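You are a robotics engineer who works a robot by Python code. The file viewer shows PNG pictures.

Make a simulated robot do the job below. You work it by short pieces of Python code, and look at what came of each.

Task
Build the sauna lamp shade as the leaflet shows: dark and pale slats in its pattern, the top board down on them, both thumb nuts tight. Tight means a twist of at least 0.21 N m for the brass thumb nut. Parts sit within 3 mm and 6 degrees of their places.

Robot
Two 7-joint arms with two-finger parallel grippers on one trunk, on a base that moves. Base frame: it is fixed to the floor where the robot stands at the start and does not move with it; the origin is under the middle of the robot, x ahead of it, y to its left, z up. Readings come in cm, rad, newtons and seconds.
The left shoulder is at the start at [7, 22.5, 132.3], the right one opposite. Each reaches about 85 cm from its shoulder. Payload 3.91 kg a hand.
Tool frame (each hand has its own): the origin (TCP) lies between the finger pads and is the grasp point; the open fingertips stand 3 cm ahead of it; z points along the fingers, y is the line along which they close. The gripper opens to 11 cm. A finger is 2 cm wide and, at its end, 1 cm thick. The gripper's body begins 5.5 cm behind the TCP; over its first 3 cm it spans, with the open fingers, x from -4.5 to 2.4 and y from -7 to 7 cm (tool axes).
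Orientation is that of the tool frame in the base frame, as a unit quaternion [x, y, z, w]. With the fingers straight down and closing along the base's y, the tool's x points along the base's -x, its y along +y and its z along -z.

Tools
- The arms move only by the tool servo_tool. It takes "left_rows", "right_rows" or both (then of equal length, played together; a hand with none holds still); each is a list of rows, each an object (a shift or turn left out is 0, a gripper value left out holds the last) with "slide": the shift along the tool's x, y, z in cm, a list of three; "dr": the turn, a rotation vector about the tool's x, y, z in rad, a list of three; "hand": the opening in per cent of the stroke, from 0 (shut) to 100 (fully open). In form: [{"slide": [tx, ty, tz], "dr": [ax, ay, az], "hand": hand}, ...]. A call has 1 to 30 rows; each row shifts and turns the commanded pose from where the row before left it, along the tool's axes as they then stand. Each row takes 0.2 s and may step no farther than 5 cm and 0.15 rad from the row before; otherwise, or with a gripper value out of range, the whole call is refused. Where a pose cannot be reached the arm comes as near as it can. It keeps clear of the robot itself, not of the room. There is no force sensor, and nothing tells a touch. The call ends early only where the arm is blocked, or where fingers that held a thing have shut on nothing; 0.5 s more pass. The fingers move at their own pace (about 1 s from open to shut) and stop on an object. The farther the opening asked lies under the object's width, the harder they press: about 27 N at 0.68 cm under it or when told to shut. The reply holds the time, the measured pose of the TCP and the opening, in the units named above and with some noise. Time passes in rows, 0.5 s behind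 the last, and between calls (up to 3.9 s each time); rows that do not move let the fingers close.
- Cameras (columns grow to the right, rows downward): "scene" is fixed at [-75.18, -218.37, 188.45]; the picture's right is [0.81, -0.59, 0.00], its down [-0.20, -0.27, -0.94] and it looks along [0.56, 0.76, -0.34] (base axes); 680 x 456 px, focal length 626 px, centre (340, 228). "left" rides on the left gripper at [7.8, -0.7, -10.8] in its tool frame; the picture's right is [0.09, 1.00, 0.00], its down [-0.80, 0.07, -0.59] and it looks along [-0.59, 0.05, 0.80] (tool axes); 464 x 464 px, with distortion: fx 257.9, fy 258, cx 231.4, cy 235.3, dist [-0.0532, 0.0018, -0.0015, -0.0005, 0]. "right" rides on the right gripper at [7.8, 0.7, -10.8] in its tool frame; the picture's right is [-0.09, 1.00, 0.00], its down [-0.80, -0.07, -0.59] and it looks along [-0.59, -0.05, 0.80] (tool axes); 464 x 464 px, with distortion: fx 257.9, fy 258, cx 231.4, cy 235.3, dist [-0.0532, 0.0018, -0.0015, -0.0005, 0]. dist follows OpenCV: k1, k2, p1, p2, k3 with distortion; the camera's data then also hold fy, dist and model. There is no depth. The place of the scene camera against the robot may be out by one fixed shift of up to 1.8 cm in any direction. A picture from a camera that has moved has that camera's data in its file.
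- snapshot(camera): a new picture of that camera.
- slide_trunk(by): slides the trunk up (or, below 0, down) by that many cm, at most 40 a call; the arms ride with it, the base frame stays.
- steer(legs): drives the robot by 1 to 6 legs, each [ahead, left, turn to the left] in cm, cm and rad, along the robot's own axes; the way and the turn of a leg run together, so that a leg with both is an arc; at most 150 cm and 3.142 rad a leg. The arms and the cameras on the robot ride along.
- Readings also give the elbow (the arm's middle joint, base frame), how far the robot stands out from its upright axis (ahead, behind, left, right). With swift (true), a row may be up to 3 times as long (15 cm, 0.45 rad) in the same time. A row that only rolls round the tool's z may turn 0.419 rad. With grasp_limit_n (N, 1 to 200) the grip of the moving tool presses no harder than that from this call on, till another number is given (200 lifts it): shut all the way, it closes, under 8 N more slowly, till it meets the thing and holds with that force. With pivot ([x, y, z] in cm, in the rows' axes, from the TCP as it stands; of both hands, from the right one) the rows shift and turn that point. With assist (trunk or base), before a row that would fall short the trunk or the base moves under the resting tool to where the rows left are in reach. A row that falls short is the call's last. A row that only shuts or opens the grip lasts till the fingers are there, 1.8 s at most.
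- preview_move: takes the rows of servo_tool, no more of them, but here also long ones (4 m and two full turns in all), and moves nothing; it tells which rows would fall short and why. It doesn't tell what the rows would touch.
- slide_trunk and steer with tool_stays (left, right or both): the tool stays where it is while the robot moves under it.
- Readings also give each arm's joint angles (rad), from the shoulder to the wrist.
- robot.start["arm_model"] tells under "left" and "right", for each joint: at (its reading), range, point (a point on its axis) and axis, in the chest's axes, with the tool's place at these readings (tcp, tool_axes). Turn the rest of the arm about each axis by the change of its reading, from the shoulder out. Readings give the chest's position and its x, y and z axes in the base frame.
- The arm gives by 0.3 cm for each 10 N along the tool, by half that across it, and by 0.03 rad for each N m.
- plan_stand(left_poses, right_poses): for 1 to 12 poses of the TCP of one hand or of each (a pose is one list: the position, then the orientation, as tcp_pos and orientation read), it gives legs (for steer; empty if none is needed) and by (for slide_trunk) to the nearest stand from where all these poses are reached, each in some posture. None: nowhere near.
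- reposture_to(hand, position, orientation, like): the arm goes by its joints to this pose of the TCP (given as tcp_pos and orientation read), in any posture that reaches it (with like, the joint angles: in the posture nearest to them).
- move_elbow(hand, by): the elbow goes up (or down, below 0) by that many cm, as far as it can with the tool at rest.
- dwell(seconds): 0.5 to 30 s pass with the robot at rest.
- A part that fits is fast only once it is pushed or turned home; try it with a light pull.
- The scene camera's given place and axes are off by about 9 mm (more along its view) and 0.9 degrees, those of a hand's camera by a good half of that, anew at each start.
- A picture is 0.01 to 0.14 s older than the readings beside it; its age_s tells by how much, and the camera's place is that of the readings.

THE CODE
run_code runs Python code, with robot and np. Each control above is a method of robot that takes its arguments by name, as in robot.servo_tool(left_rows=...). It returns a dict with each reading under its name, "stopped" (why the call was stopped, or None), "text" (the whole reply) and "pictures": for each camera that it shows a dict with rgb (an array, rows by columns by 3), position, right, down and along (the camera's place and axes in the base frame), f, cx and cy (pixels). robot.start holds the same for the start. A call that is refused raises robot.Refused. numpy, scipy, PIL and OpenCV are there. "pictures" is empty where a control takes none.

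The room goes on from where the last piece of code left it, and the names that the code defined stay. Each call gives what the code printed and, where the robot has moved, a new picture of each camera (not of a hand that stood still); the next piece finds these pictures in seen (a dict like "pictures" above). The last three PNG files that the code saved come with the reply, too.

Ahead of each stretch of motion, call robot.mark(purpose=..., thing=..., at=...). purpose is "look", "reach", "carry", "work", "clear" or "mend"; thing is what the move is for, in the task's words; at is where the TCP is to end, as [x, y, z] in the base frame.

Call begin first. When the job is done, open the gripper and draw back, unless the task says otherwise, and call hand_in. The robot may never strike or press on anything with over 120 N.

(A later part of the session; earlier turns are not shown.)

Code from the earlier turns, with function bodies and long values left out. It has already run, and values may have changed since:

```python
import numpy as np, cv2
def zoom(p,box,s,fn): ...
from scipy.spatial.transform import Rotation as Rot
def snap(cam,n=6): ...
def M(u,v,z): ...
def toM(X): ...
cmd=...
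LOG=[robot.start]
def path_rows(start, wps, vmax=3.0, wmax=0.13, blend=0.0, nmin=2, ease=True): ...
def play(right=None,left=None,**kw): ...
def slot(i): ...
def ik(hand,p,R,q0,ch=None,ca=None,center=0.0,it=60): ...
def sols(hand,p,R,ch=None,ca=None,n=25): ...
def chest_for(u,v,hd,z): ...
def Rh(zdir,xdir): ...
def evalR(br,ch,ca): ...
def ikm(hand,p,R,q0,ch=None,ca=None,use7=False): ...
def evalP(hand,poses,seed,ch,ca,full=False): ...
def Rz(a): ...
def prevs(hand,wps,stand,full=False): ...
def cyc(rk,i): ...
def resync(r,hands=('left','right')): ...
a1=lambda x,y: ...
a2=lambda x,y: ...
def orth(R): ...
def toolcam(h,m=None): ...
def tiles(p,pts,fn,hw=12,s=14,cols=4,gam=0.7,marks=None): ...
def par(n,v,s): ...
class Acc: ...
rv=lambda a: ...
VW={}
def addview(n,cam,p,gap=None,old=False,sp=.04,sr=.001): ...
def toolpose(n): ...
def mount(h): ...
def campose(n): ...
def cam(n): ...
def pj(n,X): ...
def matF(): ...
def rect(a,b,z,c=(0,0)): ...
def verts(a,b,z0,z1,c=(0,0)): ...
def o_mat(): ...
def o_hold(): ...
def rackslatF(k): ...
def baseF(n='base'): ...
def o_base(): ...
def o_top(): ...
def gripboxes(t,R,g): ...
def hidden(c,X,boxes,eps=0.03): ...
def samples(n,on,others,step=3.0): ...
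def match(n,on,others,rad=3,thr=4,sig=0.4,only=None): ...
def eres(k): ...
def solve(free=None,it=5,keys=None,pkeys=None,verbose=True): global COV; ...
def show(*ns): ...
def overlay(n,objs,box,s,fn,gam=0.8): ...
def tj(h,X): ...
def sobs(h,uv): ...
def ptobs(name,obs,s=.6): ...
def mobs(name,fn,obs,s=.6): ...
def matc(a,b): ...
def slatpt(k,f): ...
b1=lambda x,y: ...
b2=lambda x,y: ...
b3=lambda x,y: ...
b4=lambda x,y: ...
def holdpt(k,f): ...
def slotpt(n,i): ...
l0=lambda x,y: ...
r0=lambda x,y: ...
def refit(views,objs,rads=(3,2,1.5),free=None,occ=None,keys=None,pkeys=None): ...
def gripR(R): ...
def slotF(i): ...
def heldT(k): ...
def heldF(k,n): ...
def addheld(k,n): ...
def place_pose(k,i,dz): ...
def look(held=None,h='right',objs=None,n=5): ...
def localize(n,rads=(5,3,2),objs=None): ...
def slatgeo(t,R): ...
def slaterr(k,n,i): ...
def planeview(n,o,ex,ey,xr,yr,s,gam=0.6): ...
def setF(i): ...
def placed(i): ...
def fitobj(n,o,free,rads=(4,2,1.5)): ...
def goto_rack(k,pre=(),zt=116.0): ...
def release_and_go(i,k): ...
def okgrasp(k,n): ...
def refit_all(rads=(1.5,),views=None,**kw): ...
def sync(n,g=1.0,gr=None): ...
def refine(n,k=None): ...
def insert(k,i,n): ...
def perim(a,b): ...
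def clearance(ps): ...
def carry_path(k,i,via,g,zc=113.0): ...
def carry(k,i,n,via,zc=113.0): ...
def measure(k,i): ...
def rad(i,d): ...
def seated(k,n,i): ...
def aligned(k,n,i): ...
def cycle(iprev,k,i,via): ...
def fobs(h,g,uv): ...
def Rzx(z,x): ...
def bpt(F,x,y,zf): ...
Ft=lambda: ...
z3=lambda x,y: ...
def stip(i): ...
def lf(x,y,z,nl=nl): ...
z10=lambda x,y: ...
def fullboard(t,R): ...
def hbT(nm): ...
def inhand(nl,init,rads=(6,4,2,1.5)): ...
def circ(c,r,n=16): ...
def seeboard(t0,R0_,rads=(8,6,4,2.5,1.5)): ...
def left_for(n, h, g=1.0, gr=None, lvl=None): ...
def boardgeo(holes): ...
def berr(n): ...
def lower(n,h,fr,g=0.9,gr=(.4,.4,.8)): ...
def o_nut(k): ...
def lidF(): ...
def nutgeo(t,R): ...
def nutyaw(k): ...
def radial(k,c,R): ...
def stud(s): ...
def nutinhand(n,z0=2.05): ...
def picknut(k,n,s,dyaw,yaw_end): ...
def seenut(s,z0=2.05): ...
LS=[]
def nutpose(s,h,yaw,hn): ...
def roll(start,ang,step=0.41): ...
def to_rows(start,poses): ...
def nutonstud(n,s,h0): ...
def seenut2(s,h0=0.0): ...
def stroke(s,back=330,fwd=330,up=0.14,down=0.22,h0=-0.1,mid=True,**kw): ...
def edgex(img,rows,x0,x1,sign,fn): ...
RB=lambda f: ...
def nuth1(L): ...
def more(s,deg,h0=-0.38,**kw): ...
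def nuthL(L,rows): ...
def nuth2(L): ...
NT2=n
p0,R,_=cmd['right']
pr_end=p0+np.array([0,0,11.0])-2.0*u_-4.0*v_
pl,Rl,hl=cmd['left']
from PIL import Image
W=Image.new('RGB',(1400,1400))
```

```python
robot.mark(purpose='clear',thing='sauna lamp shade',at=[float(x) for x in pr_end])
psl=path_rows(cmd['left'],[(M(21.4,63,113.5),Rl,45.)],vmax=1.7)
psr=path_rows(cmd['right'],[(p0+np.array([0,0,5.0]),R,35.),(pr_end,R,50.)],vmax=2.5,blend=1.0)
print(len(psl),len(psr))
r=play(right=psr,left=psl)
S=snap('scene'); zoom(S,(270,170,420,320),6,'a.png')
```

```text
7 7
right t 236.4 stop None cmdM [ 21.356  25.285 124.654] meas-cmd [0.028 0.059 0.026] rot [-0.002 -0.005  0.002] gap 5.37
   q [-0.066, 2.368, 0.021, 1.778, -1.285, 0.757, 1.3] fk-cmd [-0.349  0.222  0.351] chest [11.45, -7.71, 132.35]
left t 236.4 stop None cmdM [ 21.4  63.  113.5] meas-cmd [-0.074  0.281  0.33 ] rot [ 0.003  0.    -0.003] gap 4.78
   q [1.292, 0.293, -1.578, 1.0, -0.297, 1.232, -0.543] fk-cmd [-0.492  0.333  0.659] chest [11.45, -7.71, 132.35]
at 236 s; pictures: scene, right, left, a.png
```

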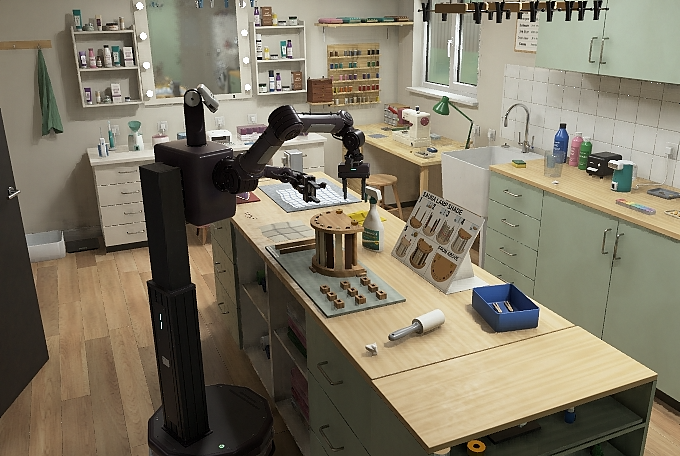

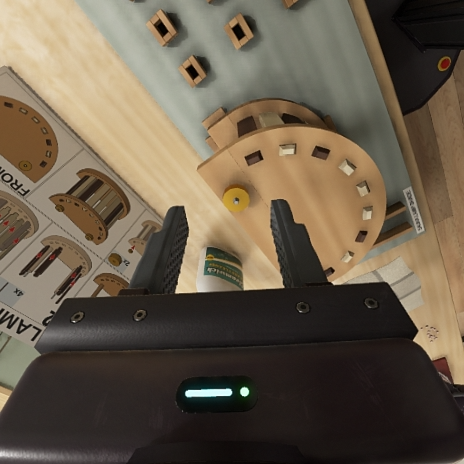

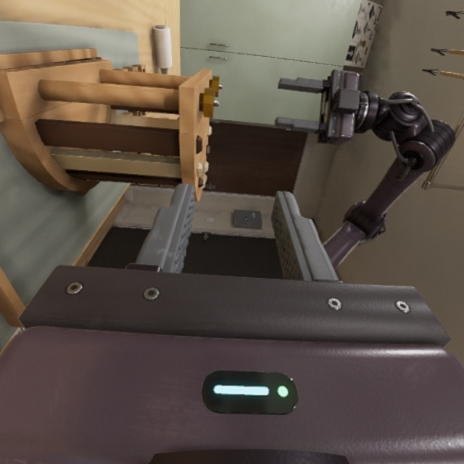

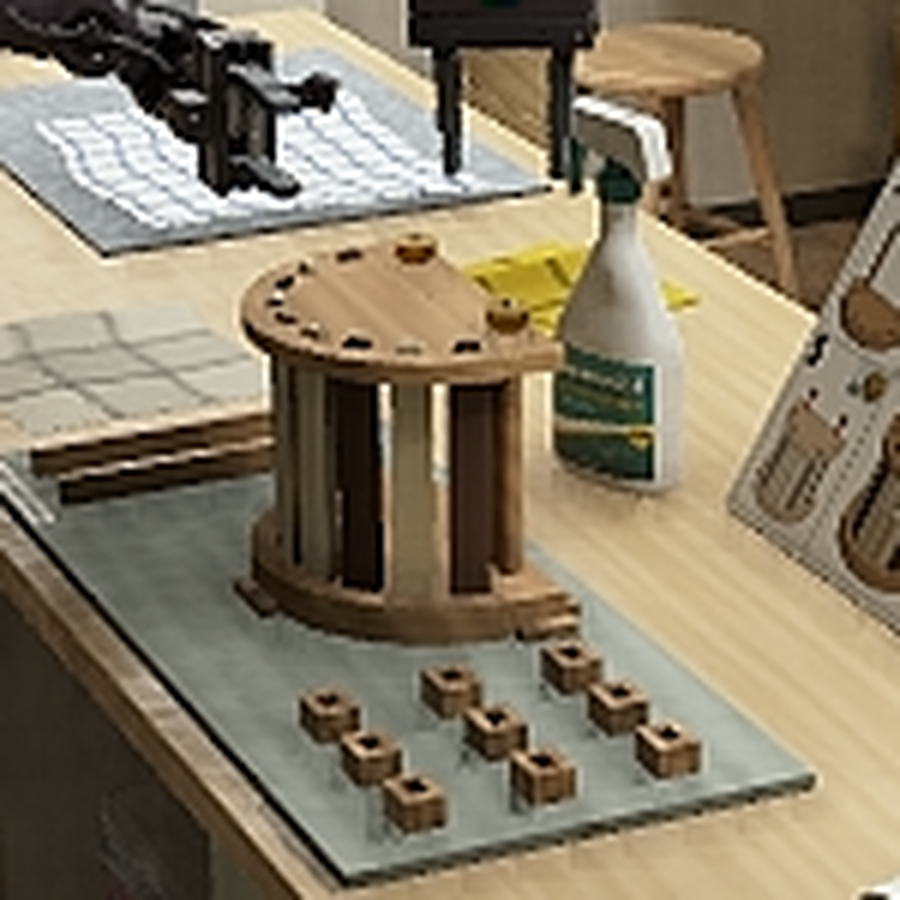

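Request:
hand_in()

```text
Handed in.
```

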